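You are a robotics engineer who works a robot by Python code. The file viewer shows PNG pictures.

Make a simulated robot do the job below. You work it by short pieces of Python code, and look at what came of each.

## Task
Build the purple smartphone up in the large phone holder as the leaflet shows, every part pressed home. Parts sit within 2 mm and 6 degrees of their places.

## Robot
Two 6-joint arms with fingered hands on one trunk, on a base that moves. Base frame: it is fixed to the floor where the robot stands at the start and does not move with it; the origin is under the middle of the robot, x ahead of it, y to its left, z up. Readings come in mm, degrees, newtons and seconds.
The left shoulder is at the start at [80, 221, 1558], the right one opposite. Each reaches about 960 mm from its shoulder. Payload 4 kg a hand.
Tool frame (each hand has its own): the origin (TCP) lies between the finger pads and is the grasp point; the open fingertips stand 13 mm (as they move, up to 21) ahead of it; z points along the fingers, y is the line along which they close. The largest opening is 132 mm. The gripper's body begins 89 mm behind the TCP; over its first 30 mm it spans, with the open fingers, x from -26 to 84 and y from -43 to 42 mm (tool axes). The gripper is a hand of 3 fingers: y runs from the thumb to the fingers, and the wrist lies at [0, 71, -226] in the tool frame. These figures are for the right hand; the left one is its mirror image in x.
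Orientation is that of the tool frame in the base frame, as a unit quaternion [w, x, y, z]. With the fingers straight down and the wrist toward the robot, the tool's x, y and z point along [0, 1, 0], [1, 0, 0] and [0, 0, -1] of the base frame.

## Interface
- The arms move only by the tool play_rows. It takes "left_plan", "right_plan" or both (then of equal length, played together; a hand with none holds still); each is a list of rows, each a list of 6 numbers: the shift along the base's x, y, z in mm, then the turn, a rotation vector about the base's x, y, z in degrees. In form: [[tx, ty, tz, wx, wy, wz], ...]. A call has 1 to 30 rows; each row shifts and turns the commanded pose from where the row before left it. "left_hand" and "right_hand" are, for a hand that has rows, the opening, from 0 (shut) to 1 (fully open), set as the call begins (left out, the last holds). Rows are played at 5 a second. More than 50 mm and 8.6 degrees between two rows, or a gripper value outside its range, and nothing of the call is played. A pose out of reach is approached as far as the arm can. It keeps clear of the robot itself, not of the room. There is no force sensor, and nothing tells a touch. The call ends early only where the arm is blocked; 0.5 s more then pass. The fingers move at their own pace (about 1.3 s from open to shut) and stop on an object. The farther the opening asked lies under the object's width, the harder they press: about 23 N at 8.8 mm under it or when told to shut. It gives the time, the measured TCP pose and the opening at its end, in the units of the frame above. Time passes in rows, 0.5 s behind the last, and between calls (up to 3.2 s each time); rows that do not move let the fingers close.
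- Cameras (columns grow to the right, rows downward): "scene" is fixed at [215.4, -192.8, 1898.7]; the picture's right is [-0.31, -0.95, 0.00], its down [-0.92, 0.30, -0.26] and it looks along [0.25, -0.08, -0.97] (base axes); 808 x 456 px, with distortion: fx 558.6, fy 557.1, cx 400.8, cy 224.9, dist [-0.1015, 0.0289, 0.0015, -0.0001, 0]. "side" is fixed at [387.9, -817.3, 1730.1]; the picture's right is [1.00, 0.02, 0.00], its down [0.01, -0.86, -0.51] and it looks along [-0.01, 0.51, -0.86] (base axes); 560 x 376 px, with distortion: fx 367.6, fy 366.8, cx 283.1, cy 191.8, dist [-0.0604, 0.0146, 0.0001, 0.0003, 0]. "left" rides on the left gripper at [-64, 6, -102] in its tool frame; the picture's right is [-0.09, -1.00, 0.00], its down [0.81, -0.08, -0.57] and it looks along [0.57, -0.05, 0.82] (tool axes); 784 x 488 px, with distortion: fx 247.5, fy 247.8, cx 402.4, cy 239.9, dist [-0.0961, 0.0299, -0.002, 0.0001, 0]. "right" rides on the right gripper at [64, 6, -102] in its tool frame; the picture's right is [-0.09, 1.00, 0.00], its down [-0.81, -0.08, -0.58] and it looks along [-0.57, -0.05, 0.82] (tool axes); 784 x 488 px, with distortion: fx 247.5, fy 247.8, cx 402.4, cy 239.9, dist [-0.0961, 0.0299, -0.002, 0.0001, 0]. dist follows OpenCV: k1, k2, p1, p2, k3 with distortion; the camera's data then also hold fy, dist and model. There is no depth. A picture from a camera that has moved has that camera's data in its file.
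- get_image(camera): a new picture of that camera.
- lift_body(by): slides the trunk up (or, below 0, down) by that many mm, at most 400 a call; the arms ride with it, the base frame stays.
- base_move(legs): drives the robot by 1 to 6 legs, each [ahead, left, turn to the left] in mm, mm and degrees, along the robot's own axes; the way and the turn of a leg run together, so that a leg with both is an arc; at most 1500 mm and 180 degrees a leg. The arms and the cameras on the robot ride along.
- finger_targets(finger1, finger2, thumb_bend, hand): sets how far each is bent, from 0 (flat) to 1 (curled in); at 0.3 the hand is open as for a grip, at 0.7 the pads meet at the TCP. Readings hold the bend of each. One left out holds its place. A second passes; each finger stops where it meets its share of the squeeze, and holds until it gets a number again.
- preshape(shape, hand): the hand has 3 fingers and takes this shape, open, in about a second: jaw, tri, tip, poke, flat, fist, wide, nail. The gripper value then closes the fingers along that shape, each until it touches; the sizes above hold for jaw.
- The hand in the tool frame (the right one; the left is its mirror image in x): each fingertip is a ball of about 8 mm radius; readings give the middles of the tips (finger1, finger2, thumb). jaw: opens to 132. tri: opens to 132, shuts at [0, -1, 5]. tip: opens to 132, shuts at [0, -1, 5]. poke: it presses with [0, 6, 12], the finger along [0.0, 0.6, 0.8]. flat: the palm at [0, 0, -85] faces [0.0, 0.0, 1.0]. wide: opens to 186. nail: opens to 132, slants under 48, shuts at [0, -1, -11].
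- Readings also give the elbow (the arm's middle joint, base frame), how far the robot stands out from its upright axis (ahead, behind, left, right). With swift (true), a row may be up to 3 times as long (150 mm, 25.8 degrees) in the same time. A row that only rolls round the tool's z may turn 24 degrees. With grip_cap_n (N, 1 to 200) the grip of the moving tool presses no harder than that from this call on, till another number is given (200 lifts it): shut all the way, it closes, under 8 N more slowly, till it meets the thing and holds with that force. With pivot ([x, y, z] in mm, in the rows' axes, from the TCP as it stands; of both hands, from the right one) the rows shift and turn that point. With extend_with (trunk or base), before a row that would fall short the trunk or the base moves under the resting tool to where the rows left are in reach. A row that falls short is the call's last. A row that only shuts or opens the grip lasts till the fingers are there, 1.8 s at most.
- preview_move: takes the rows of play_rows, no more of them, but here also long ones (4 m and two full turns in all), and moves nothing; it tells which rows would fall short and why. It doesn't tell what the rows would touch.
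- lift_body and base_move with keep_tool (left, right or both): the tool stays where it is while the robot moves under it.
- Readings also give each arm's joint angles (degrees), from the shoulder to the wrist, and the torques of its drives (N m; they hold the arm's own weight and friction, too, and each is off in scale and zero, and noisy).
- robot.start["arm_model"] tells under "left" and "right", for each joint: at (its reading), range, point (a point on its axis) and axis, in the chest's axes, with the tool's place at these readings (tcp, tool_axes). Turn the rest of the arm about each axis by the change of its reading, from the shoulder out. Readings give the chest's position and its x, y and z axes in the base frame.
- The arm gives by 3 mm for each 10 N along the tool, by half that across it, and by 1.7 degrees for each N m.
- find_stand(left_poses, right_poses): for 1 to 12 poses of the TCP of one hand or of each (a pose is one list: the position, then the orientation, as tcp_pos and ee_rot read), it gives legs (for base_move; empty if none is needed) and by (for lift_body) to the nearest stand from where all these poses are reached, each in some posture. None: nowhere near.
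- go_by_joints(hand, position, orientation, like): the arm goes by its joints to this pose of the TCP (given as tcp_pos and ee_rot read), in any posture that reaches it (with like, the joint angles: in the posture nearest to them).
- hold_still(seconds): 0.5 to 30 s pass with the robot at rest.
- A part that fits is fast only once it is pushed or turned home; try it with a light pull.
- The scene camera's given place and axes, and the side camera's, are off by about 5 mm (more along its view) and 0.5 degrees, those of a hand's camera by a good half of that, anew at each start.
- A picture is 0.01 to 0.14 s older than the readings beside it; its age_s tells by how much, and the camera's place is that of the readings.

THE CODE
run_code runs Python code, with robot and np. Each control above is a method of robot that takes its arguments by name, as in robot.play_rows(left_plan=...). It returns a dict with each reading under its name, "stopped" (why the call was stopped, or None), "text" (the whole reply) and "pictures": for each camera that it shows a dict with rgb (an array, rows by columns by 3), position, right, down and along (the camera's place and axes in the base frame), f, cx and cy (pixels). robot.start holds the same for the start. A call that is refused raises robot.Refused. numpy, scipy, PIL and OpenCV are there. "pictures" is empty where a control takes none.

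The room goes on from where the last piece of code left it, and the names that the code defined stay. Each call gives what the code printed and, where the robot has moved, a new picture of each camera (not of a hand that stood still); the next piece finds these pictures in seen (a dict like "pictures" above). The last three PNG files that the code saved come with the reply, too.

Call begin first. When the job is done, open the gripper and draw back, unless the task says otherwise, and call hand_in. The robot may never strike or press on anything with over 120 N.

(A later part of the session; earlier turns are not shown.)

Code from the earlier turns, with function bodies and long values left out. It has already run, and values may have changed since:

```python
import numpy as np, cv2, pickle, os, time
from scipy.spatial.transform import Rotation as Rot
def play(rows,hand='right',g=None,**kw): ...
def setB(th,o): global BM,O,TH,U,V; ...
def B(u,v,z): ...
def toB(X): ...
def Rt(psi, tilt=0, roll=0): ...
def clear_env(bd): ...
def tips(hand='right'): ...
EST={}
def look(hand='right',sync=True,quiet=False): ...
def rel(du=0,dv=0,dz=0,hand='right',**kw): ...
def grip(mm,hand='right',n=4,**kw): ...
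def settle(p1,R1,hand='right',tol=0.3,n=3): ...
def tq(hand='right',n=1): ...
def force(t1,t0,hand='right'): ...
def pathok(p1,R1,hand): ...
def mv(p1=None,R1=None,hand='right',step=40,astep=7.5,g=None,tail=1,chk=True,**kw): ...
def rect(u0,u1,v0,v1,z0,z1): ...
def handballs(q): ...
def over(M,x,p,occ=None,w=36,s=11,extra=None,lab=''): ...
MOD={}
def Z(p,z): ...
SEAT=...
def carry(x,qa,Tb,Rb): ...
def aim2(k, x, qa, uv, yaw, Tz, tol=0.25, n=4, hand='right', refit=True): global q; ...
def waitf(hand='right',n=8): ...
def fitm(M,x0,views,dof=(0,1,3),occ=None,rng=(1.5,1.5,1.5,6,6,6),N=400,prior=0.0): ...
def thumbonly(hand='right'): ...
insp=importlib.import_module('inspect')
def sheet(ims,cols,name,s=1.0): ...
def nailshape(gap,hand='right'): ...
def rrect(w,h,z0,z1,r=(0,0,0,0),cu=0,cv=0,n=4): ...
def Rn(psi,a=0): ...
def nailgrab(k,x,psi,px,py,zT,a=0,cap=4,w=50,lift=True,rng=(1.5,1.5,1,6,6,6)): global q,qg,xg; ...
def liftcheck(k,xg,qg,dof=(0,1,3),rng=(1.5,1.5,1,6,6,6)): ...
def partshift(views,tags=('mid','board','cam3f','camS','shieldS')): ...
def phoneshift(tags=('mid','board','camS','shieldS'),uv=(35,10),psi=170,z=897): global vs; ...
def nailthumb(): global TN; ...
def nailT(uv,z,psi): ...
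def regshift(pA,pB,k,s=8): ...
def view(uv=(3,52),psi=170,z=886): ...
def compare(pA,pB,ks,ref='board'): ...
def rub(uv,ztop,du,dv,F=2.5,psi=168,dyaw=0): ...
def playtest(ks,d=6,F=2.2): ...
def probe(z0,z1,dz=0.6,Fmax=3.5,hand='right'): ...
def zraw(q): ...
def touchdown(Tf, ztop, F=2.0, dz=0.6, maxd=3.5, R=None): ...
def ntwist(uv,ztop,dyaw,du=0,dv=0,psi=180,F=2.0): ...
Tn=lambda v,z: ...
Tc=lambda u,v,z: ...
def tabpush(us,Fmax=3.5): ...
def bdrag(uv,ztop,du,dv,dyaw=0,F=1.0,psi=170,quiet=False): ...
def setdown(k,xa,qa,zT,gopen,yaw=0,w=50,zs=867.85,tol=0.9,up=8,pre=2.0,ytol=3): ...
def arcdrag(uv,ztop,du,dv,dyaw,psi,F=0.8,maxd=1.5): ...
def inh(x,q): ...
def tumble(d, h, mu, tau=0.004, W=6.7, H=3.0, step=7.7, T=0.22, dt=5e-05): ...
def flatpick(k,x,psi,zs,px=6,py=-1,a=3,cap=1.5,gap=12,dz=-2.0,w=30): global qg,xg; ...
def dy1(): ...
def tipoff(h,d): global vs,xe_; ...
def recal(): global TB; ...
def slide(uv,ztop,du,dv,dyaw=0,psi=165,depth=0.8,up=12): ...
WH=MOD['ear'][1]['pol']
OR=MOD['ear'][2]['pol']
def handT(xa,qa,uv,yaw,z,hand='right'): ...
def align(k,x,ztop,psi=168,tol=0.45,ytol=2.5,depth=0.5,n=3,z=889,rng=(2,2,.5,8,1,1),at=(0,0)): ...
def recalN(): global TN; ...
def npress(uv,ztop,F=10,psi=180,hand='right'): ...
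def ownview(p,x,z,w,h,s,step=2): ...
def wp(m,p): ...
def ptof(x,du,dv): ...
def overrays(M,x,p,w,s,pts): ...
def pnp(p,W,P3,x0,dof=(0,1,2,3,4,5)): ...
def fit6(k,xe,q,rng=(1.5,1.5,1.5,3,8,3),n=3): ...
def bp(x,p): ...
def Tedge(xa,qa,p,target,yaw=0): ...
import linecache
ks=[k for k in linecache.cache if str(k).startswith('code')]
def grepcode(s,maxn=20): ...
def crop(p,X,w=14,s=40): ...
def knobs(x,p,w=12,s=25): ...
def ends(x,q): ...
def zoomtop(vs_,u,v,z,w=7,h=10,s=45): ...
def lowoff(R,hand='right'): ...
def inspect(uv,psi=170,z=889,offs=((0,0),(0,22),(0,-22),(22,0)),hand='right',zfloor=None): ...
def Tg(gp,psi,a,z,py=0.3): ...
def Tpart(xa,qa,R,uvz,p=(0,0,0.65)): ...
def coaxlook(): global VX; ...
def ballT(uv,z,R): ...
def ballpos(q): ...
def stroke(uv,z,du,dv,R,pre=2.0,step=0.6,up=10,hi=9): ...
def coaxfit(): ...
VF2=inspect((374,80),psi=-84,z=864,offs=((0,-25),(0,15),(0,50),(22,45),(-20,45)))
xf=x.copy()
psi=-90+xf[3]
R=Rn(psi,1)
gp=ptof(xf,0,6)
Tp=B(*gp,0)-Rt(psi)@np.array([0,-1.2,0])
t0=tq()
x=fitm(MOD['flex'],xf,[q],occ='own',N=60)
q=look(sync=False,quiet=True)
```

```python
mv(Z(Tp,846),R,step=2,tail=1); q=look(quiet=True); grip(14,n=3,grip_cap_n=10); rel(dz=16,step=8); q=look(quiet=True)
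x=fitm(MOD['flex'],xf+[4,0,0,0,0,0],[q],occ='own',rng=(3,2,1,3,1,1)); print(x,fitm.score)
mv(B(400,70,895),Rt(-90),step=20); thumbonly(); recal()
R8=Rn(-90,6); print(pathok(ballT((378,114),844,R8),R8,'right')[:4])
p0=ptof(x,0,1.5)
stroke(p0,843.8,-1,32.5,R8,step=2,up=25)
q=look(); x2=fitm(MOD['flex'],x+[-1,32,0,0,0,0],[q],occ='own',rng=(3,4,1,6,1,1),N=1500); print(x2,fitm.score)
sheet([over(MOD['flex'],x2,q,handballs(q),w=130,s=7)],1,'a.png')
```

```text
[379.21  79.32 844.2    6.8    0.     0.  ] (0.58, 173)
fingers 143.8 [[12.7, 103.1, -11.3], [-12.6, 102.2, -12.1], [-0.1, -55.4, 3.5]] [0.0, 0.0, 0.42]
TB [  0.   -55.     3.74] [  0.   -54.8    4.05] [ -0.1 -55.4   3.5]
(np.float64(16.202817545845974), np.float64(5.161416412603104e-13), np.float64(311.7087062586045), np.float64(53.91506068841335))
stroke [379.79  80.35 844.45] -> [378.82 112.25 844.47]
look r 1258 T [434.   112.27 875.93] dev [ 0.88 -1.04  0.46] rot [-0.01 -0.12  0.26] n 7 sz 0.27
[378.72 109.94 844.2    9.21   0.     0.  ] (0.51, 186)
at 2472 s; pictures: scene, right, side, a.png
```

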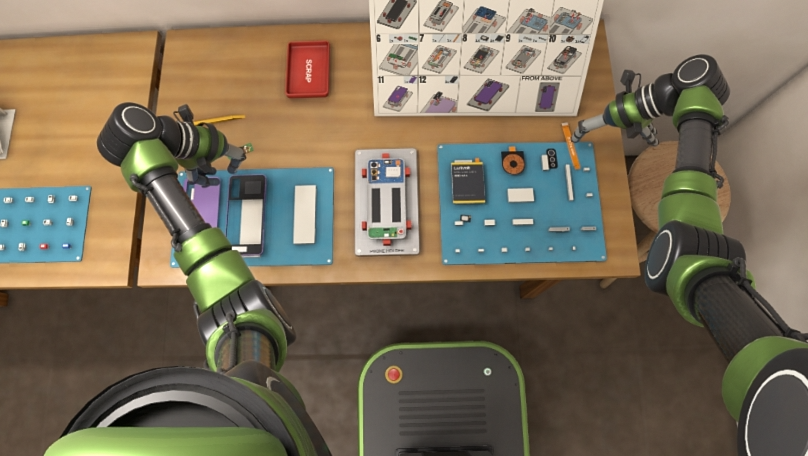

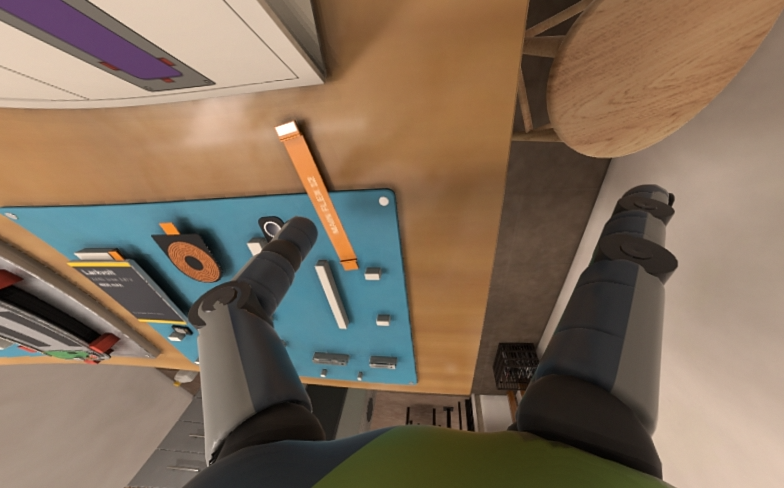

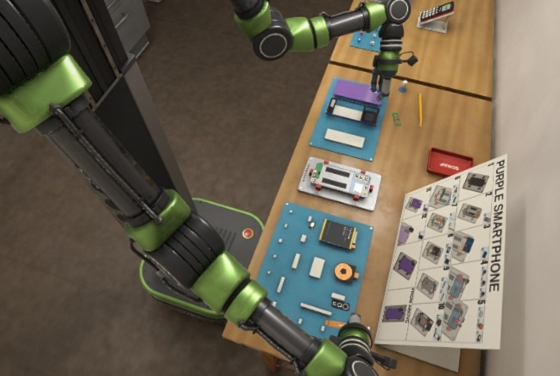

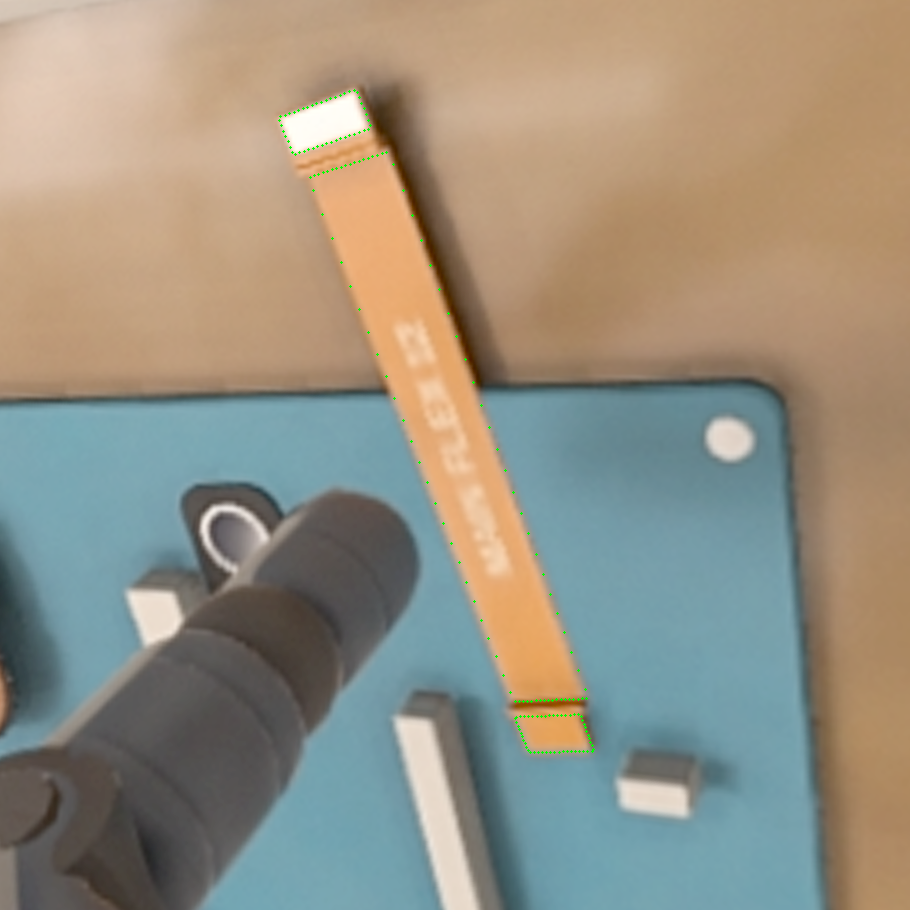

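```python
xf=x2.copy(); mv(B(385,70,895),Rt(-85),step=20); nailshape(12)
psi=-90+xf[3]; R=Rn(psi,0); gp=ptof(xf,0,25.5); Tp=B(*gp,0)-Rt(psi)@np.array([0,-0.8,0])
print(pathok(Z(Tp,840),R,'right')[:4]); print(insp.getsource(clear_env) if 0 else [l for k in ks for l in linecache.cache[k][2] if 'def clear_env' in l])
m=pathok(Z(Tp,840),R,'right')
if m[3]>12:
    mv(Z(Tp,862),R,step=15,tail=2); look(quiet=True); mv(Z(Tp,850),R,step=6,tail=2); q=look()
    x=fitm(MOD['flex'],xf,[q],occ='own',N=100); print(x,fitm.score)
    sheet([over(MOD['flex'],x,q,handballs(q),w=120,s=8)],1,'a.png')
```

```text
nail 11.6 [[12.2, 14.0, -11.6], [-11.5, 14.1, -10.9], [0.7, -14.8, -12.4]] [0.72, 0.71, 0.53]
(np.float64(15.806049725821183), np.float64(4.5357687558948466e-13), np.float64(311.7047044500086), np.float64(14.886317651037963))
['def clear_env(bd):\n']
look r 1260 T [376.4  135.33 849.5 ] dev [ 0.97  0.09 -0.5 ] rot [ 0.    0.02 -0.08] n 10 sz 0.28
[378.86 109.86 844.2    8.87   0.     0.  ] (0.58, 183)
at 2481 s; pictures: scene, right, side, a.png
```

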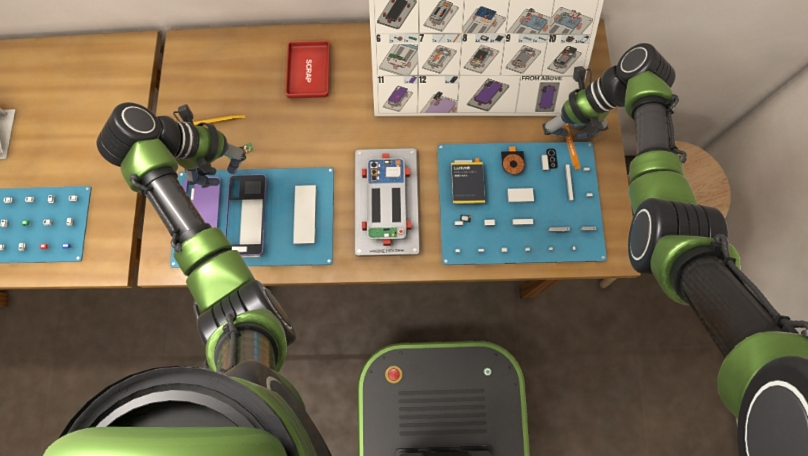

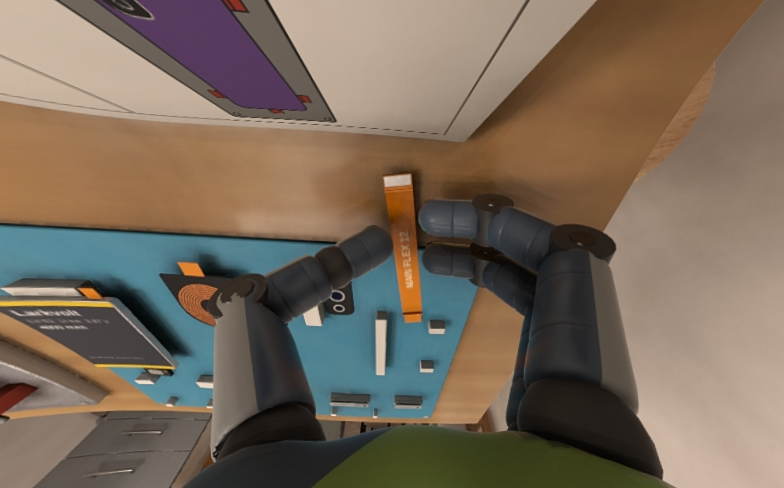

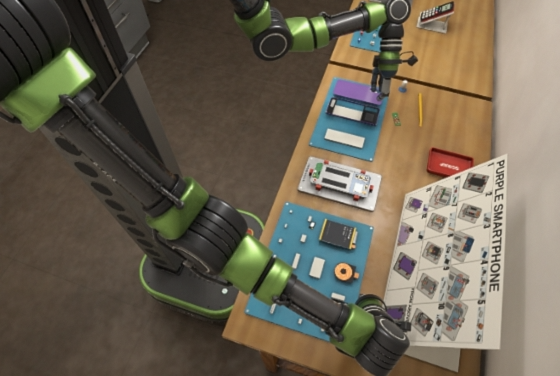

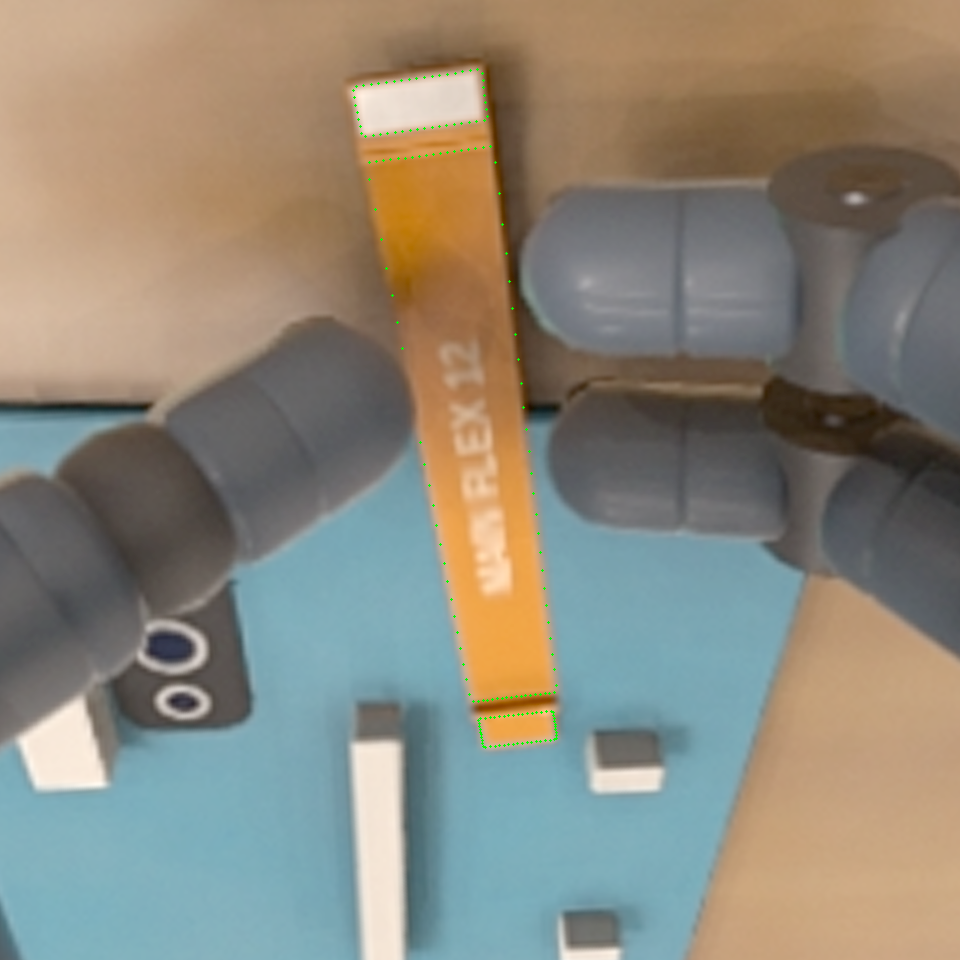

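```python
psi=-90+x[3]; R=Rn(psi,0); gp=ptof(x,0,26.5); Tp=B(*gp,0)-Rt(psi)@np.array([0,-0.8,0])
mv(Z(Tp,843),R,step=3,tail=2); look(quiet=True); t0=tq(); q=settle(Z(Tp,839.5),R,tol=0.35,n=4); print(force(tq(),t0)); q0=q
grip(0,n=8,grip_cap_n=1.5); waitf(); q=look(sync=False,quiet=True); qg=q
xg=fitm(MOD['flex'],x,[q],occ='own',N=100,rng=(1.5,1,1,3,1,1)); print(xg,fitm.score)
rel(dz=4,step=1,tail=1); q=look(quiet=True); tips()
xe=carry(xg,qg,q['T'],q['R']); xh=fit6('flex',xe,q,rng=(1,1,1,2,3,10),n=1); print(xe)
sheet([cv2.resize(p['rgb'][160:340,350:460],None,fx=5.3,fy=5.3,interpolation=cv2.INTER_CUBIC) for p in (q0,qg,q)],3,'a.png')
```

```text
settle r 1265 T [375.66 135.54 839.57] err [ 0.09 -0.63  0.07] rot [-0.13  0.01 -0.14] n 8 it 3
[-0.07  0.12 -0.23]
nail 0.8 [[12.0, 8.6, -9.8], [-12.0, 8.7, -11.1], [-0.2, -8.6, -12.2]] [0.74, 0.74, 0.58]
[377.1  110.98 844.2    6.61   0.     0.  ] (0.51, 169)
nail 0.6 [[12.0, 8.6, -9.8], [-12.0, 8.7, -11.1], [-0.2, -8.6, -12.2]] [0.74, 0.74, 0.58]
   [377.1  111.23 848.97   6.9   -1.07  -2.7 ] (0.6, 168)
[377.   111.35 848.07   6.64   0.13  -0.03]
at 2490 s; pictures: scene, right, side, a.png
```

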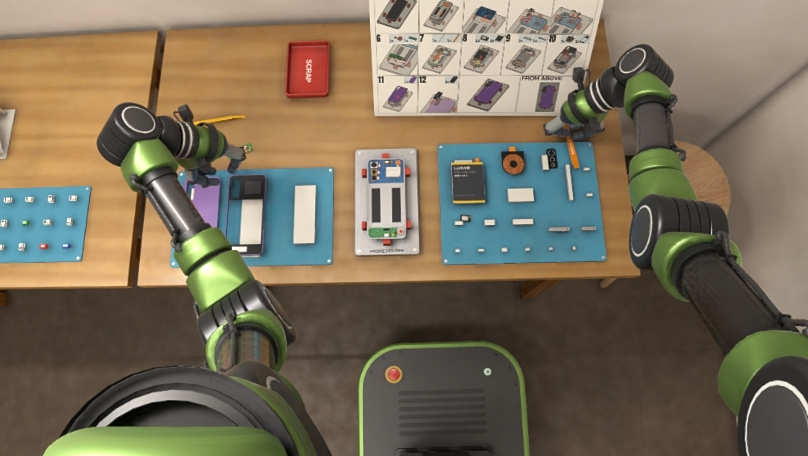

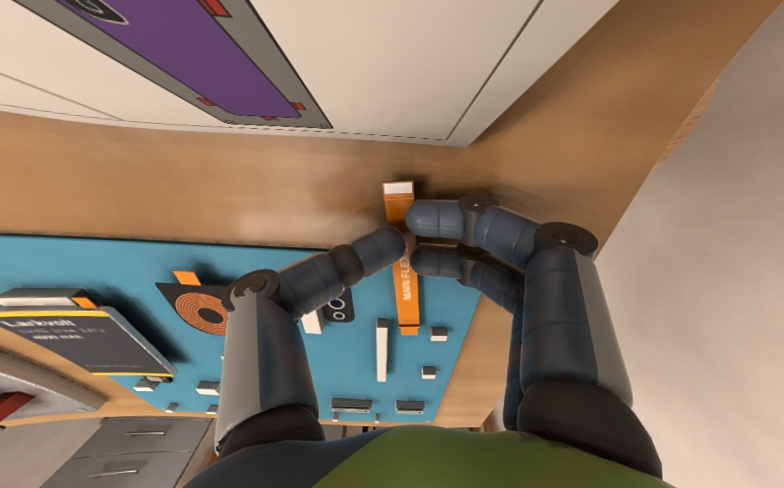

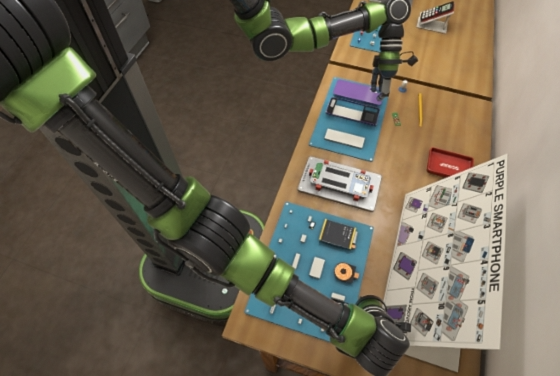

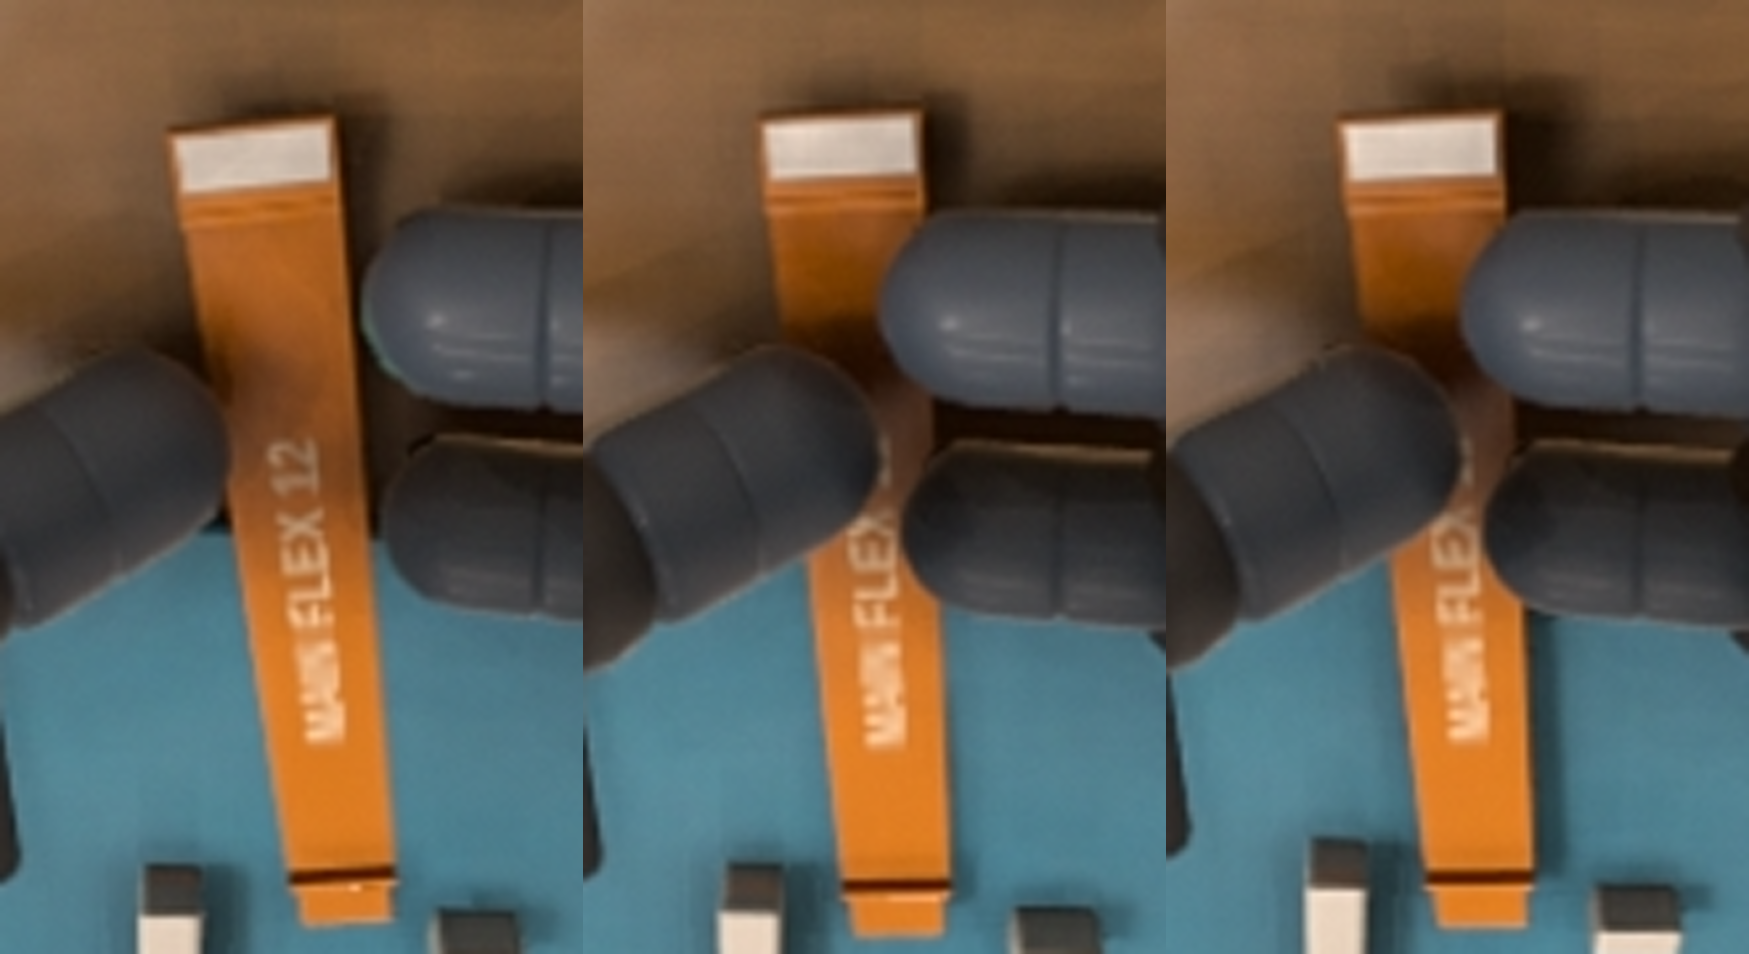

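```python
L=[q]; xa,qa=xh.copy(),q
rel(dz=16,step=3,tail=0); L.append(look(quiet=True))
rel(du=-30,dv=-90,dz=8,step=10,tail=1); q=look(quiet=True); L.append(q); tips()
xe=carry(xa,qa,q['T'],q['R']); xh=fit6('flex',xe,q,rng=(1,1,1,2,3,6),n=1); print(xe)
sheet([cv2.resize(p['rgb'][160:340,350:460],None,fx=5.3,fy=5.3,interpolation=cv2.INTER_CUBIC) for p in L],3,'a.png')
```

```text
nail 0.5 [[11.8, 7.9, -9.7], [-12.0, 8.7, -11.1], [-0.2, -8.6, -12.2]] [0.74, 0.74, 0.58]
   [345.66  20.49 871.75   7.09  -1.34  -4.5 ] (0.58, 169)
[345.88  21.26 873.52   6.88  -1.1   -2.7 ]
at 2494 s; pictures: scene, right, side, a.png
```

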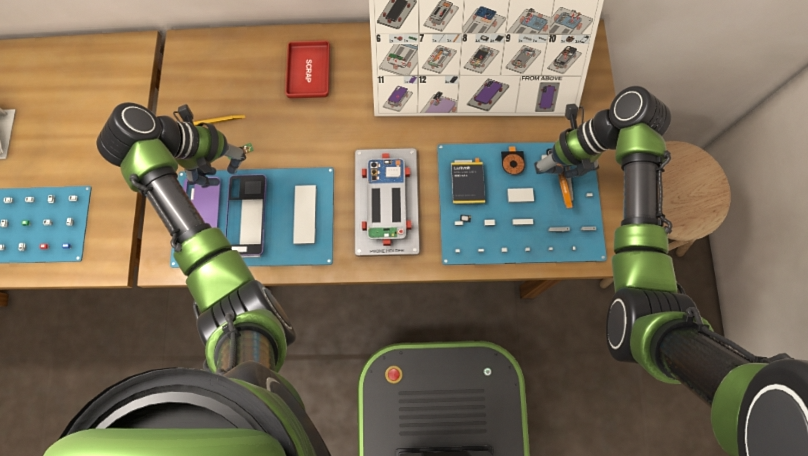

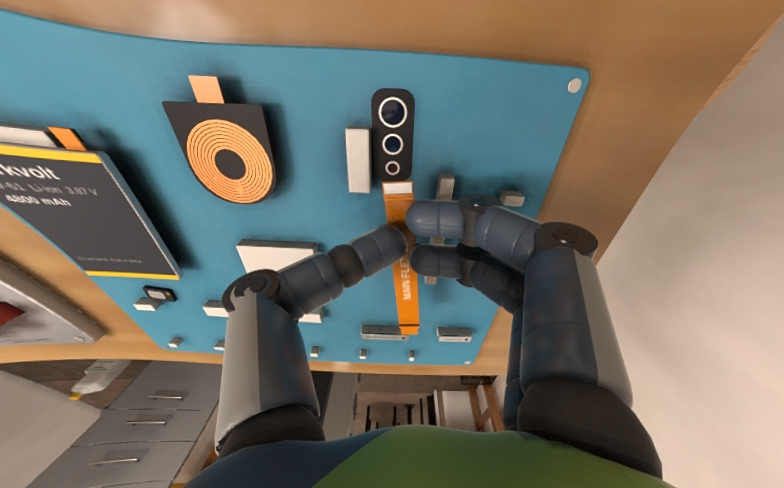

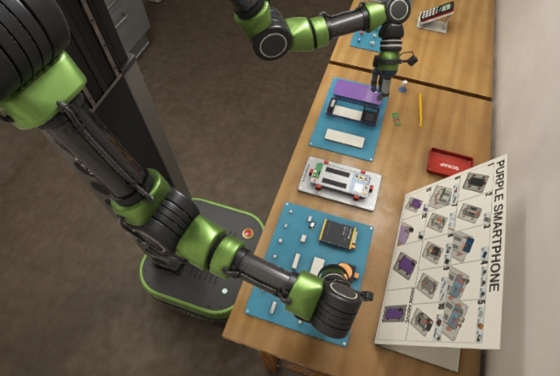

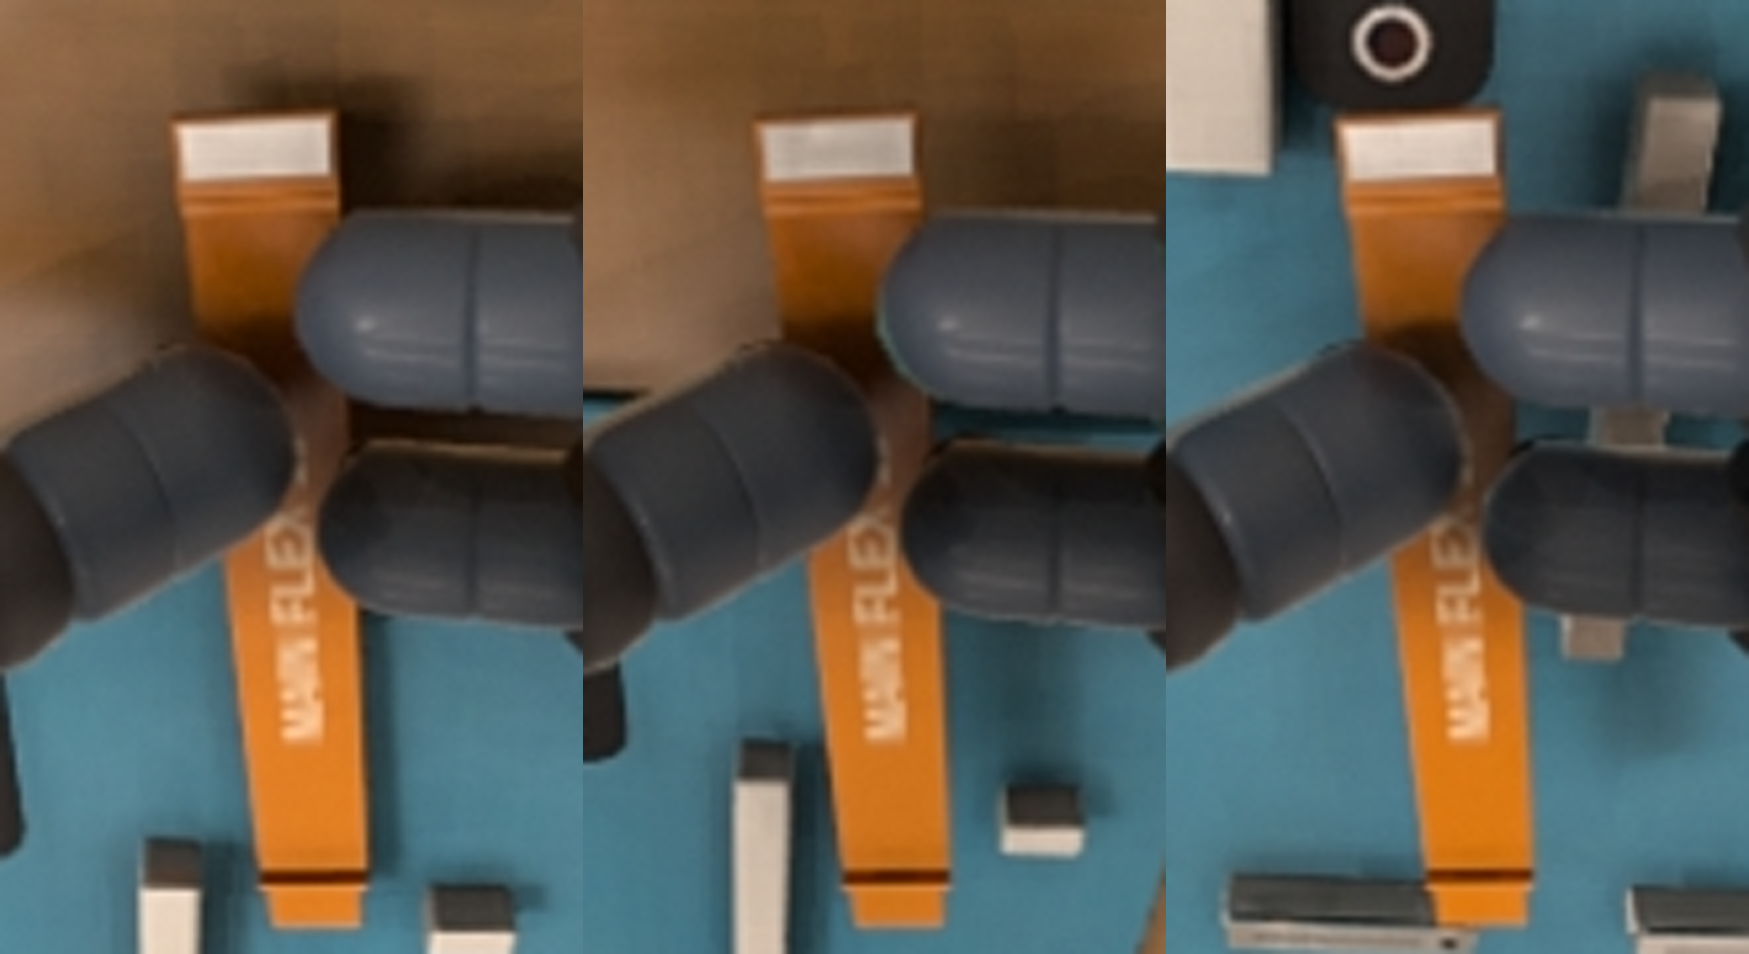

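```python
SEAT['flex']=np.array([0.55,-15.2,866.8,0,0,0])
xa=(xe+xh)/2; xa[2]=q['T'][2]+5.1; xa=fitm(MOD['flex'],xa,[q],dof=(0,1,3,4),occ='own',rng=(.7,.7,1,1,1,1),N=60); qa=q; print(xa,fitm.score)
rel(dz=882-EST['right'][0][2],step=5,tail=0)
T1,R1=handT(xa,qa,SEAT['flex'],0,882); mv(T1,R1,step=16,astep=3,tail=2); q=look(); tips()
T1,R1=handT(xa,qa,SEAT['flex'],0,870); mv(T1,R1,step=4,tail=2); q=look()
xe=carry(xa,qa,q['T'],q['R']); xh=fitm(MOD['flex'],xe,[q],occ='own',rng=(1,1,1,2,1,1),N=100); print(xe,xh,fitm.score)
sheet([over(MOD['flex'],xh,q,handballs(q),w=130,s=9,extra=SEAT['flex'])],1,'a.png')
```

```text
[345.54  21.88 873.72   6.99   0.02  -3.6 ] (0.58, 169)
look r 1270 T [  2.94   9.72 882.16] dev [0.35 0.42 0.16] rot [ 0.39 -0.44  0.21] n 22 sz 0.10
nail 0.5 [[11.8, 7.9, -9.7], [-12.0, 8.7, -11.1], [-0.2, -8.6, -12.2]] [0.74, 0.74, 0.58]
look r 1271 T [  1.59   8.46 869.42] dev [-1.02 -0.87 -0.58] rot [-0.17 -0.09 -0.19] n 21 sz 0.06
[ -0.56 -16.05 874.41  -0.18   0.24  -4.13] [ -0.14 -15.94 874.41  -0.24   0.24  -4.13] (0.49, 169)
at 2502 s; pictures: scene, right, side, a.png
```

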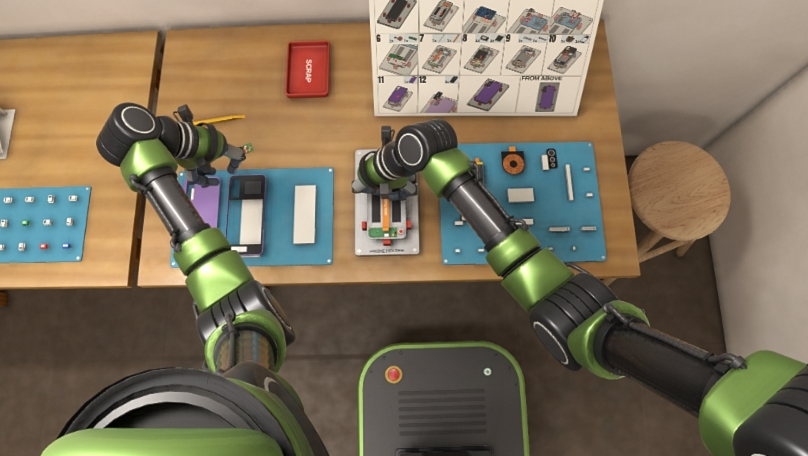

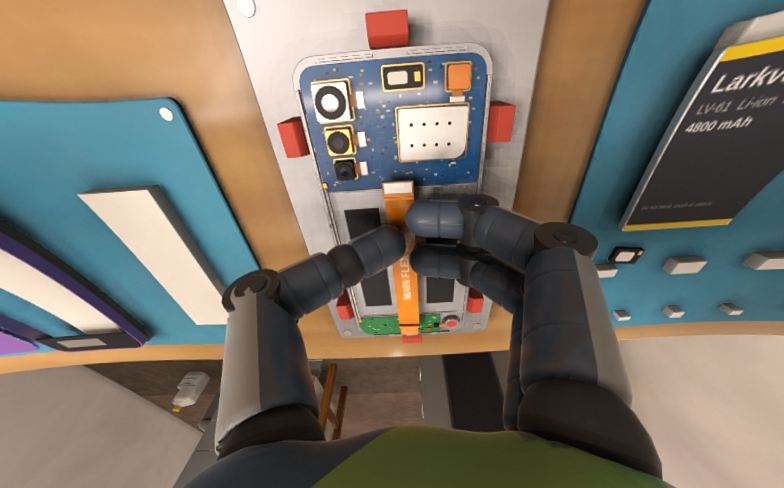

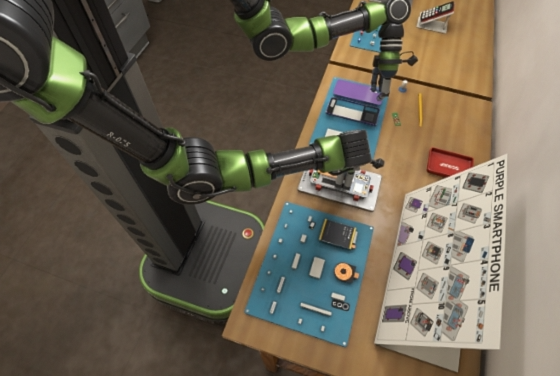

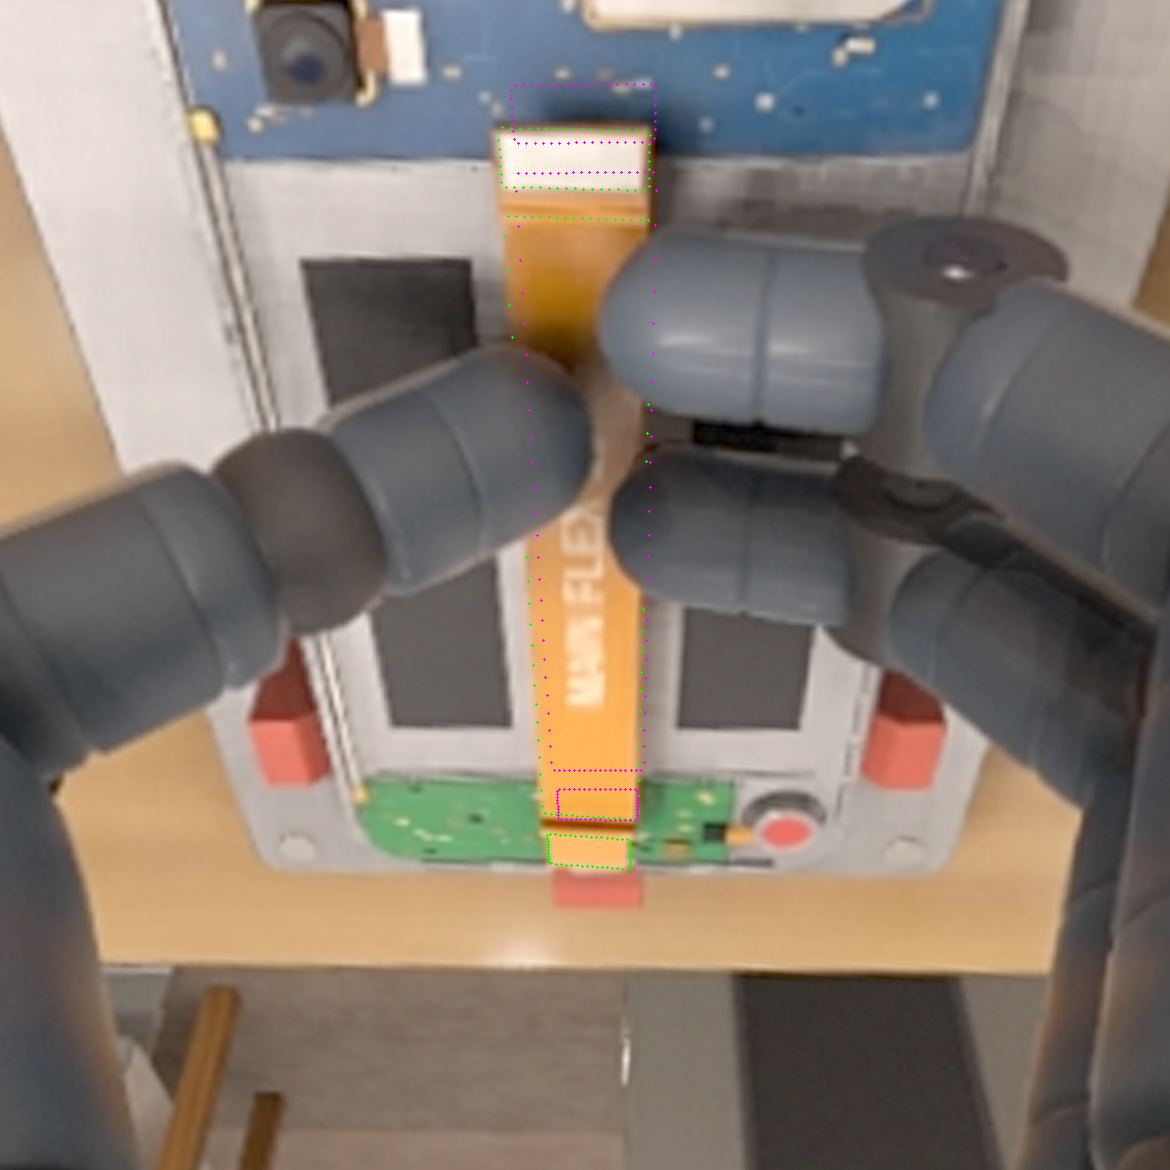

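```python
xa,qa=xh.copy(),q
xe=aim2('flex',xa,qa,SEAT['flex'][:2],0,867,n=1); t0=tq(); xe=aim2('flex',xa,qa,SEAT['flex'][:2],0,865.3,n=4,tol=0.4); print(force(tq(),t0))
grip(13,n=5); tips(); q1=look(sync=False,quiet=True); rel(dz=12,step=3,tail=1); q=look(quiet=True)
x=fitm(MOD['flex'],SEAT['flex'],[q],occ='own',rng=(3,2,.5,3,1,1),N=600); print(x,fitm.score)
sheet([over(MOD['flex'],x,q,handballs(q),w=130,s=8)],1,'a.png')
```

```text
aim 1272 [  1.15 -14.83 872.46  -0.25] Tz 867.47 n 20
aim 1273 [  0.58 -15.01 870.18  -0.23] Tz 865.19 n 21
[ 0.58 -0.13  0.8 ]
nail 12.9 [[11.7, 14.5, -11.3], [-12.3, 14.1, -10.8], [0.4, -16.0, -12.1]] [0.71, 0.72, 0.53]
[  6.2  -12.39 866.8   -0.3    0.     0.  ] (0.29, 176)
at 2506 s; pictures: scene, right, side, a.png
```

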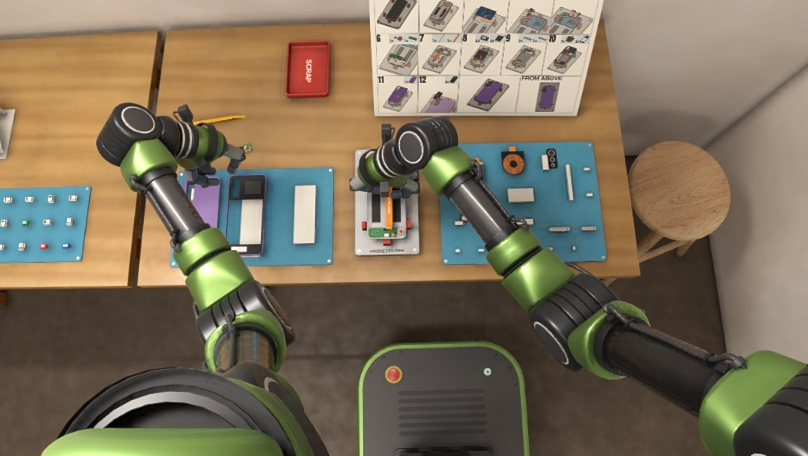

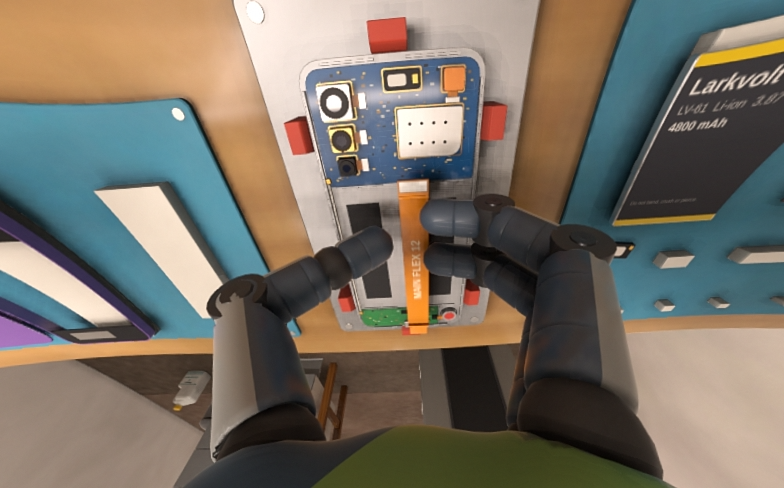

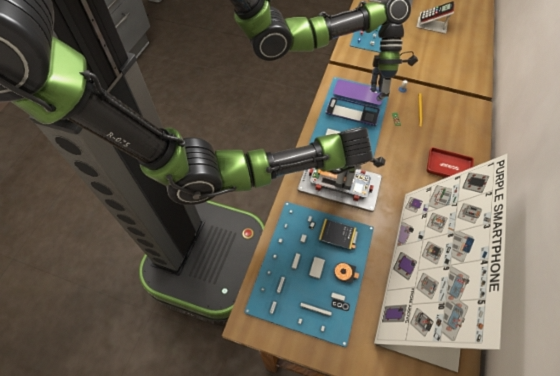

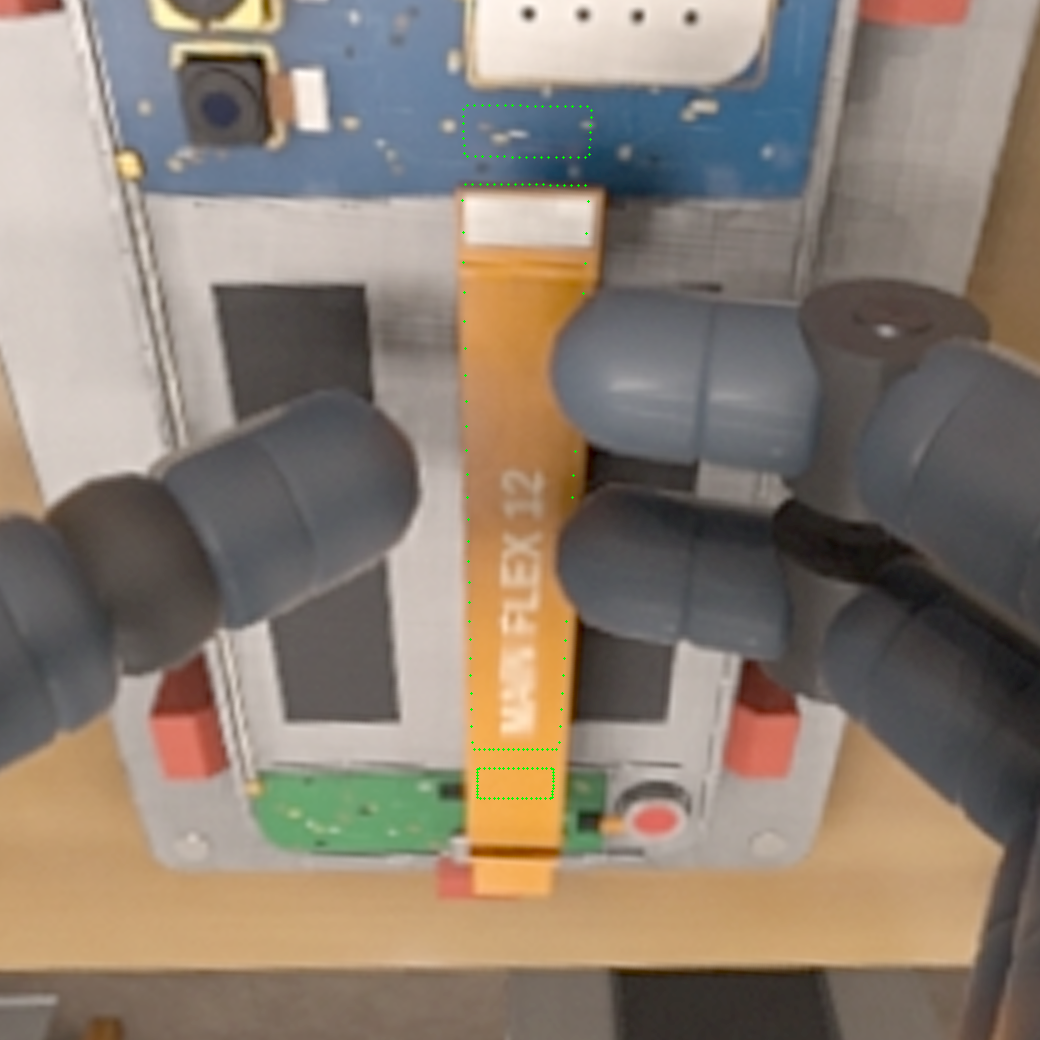

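```python
xe=carry(xa,qa,q['T'],q['R']); xe[0]+=6; xh=fit6('flex',xe,q,rng=(1.5,1,1,2,2,10),n=1); xh[2]=xe[2]; xh=fitm(MOD['flex'],xh,[q],dof=(0,1,3,4,5),occ='own',rng=(.7,.7,1,1,1,4),N=100); print(xh,fitm.score)
xa,qa=xh.copy(),q
xe=aim2('flex',xa,qa,SEAT['flex'][:2],0,868,n=1); xe=aim2('flex',xa,qa,SEAT['flex'][:2],0,865.6,n=3,tol=0.4); L=[q]
for i in range(2):
    play([[0,0,3,0,0,0],[0,0,-3,0,0,0]]*4+[[0]*6]); q=look(quiet=True); L.append(q)
sheet([cv2.resize(p['rgb'][160:350,360:470],None,fx=5,fy=5,interpolation=cv2.INTER_CUBIC) for p in L],3,'a.png')
```

```text
[  6.43 -15.67 880.35  -0.42   0.09  -1.34] (0.47, 175)
[  6.06 -15.18 881.8   -0.84  -0.24  -1.02] (0.46, 176)
aim 1276 [  0.62 -15.15 873.38   0.05] Tz 868.36 n 21
aim 1277 [  0.76 -15.29 870.35   0.06] Tz 865.35 n 19
at 2512 s; pictures: scene, right, side, a.png
```

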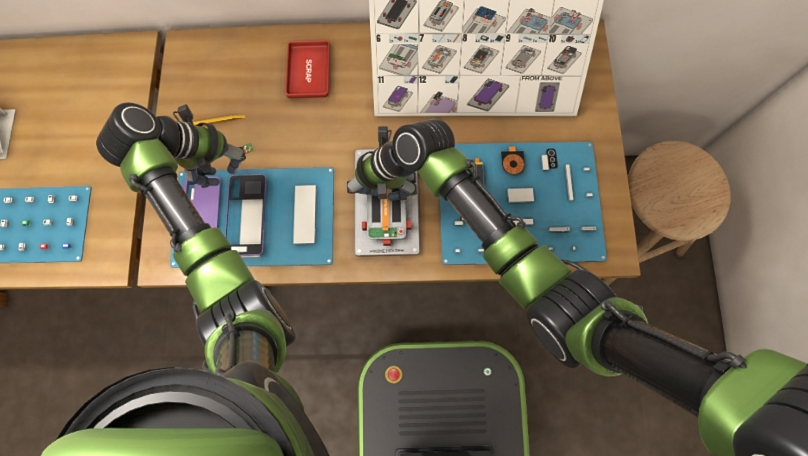

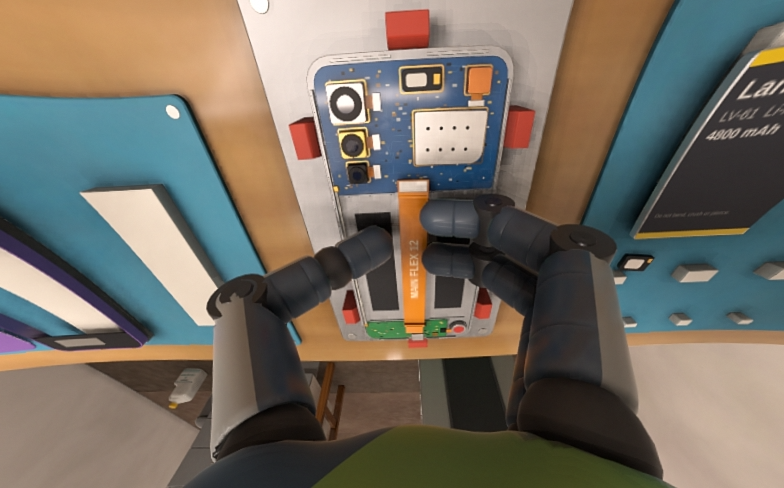

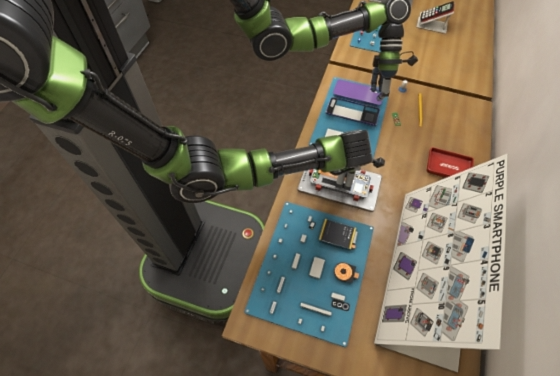

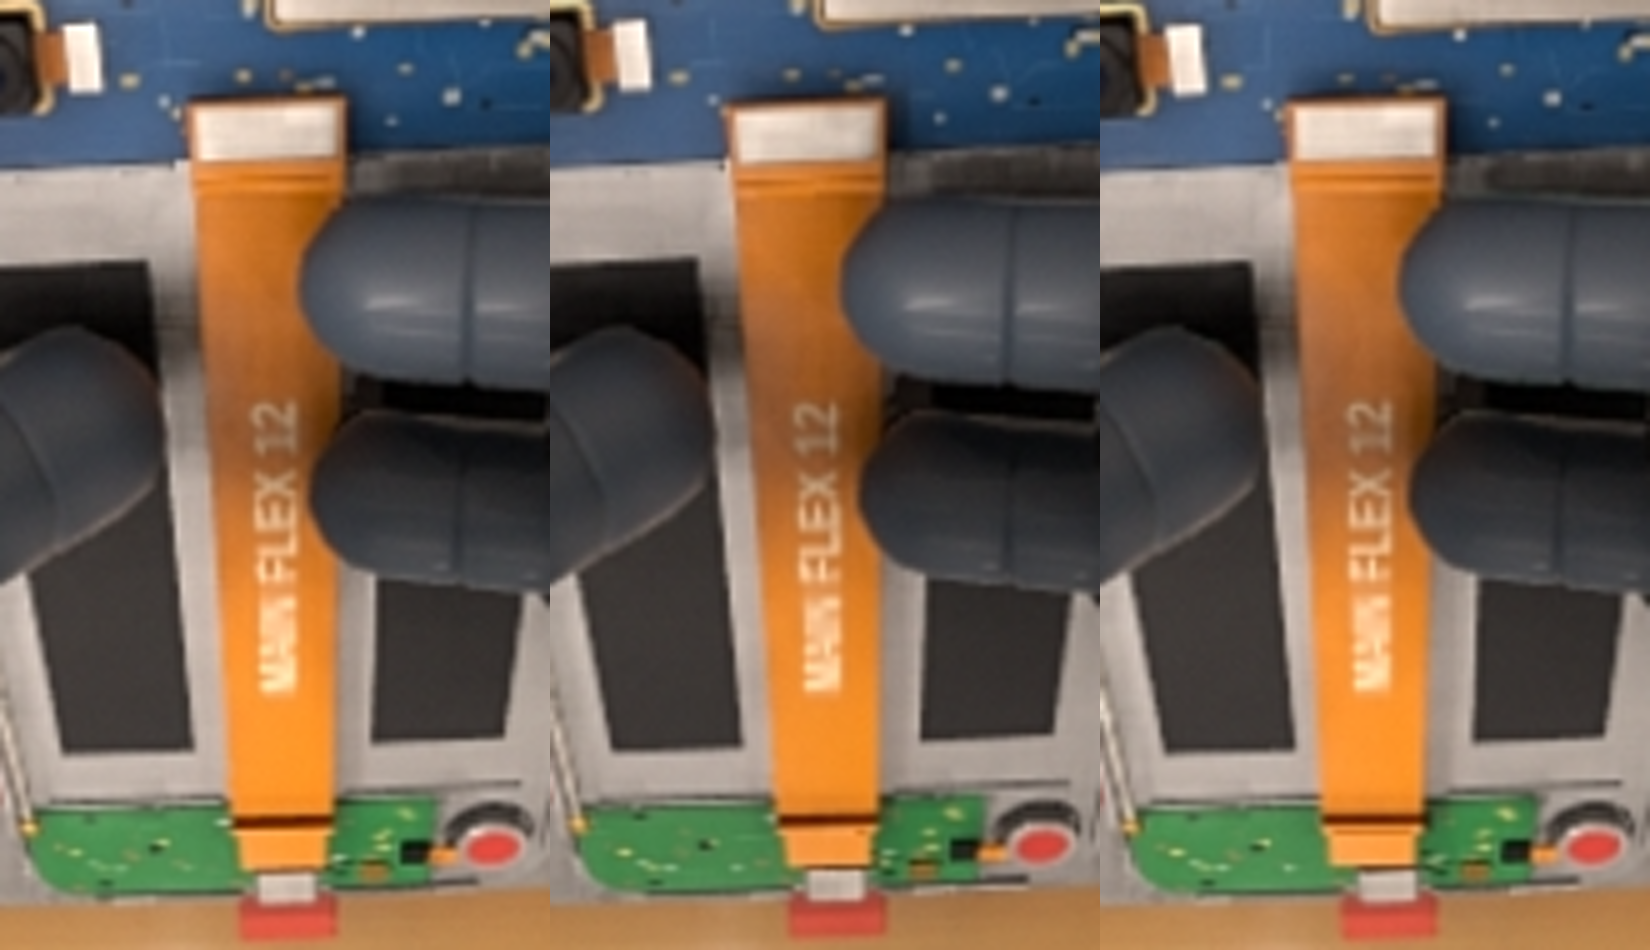

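```python
xe=aim2('flex',xa,qa,np.array([0.55,-13.6]),0,865.5,n=2,tol=0.4)
T,R=EST['right']; Rp=Rot.from_rotvec(U*np.radians(3.5)).as_matrix(); piv=T+[0,0,5]
t0=tq(); mv(piv+Rp@(T-piv),Rp@R,astep=0.9,tail=2); q=look(sync=False,quiet=True); L=[q]; print(force(tq(),t0),toB(q['T']))
rel(dv=-5,step=0.7,tail=2); q=look(sync=False,quiet=True); L.append(q); print(force(tq(),t0),toB(q['T']))
sheet([cv2.resize(p['rgb'][160:350,360:470],None,fx=5,fy=5,interpolation=cv2.INTER_CUBIC) for p in L],3,'a.png')
```

```text
aim 1280 [  0.51 -13.8  870.29   0.05] Tz 865.30 n 18
[ 0.78 -0.41  2.61] [ -4.12  11.13 865.45]
[0.34 1.18 2.48] [ -4.21   6.51 865.82]
at 2517 s; pictures: scene, right, side, a.png
```

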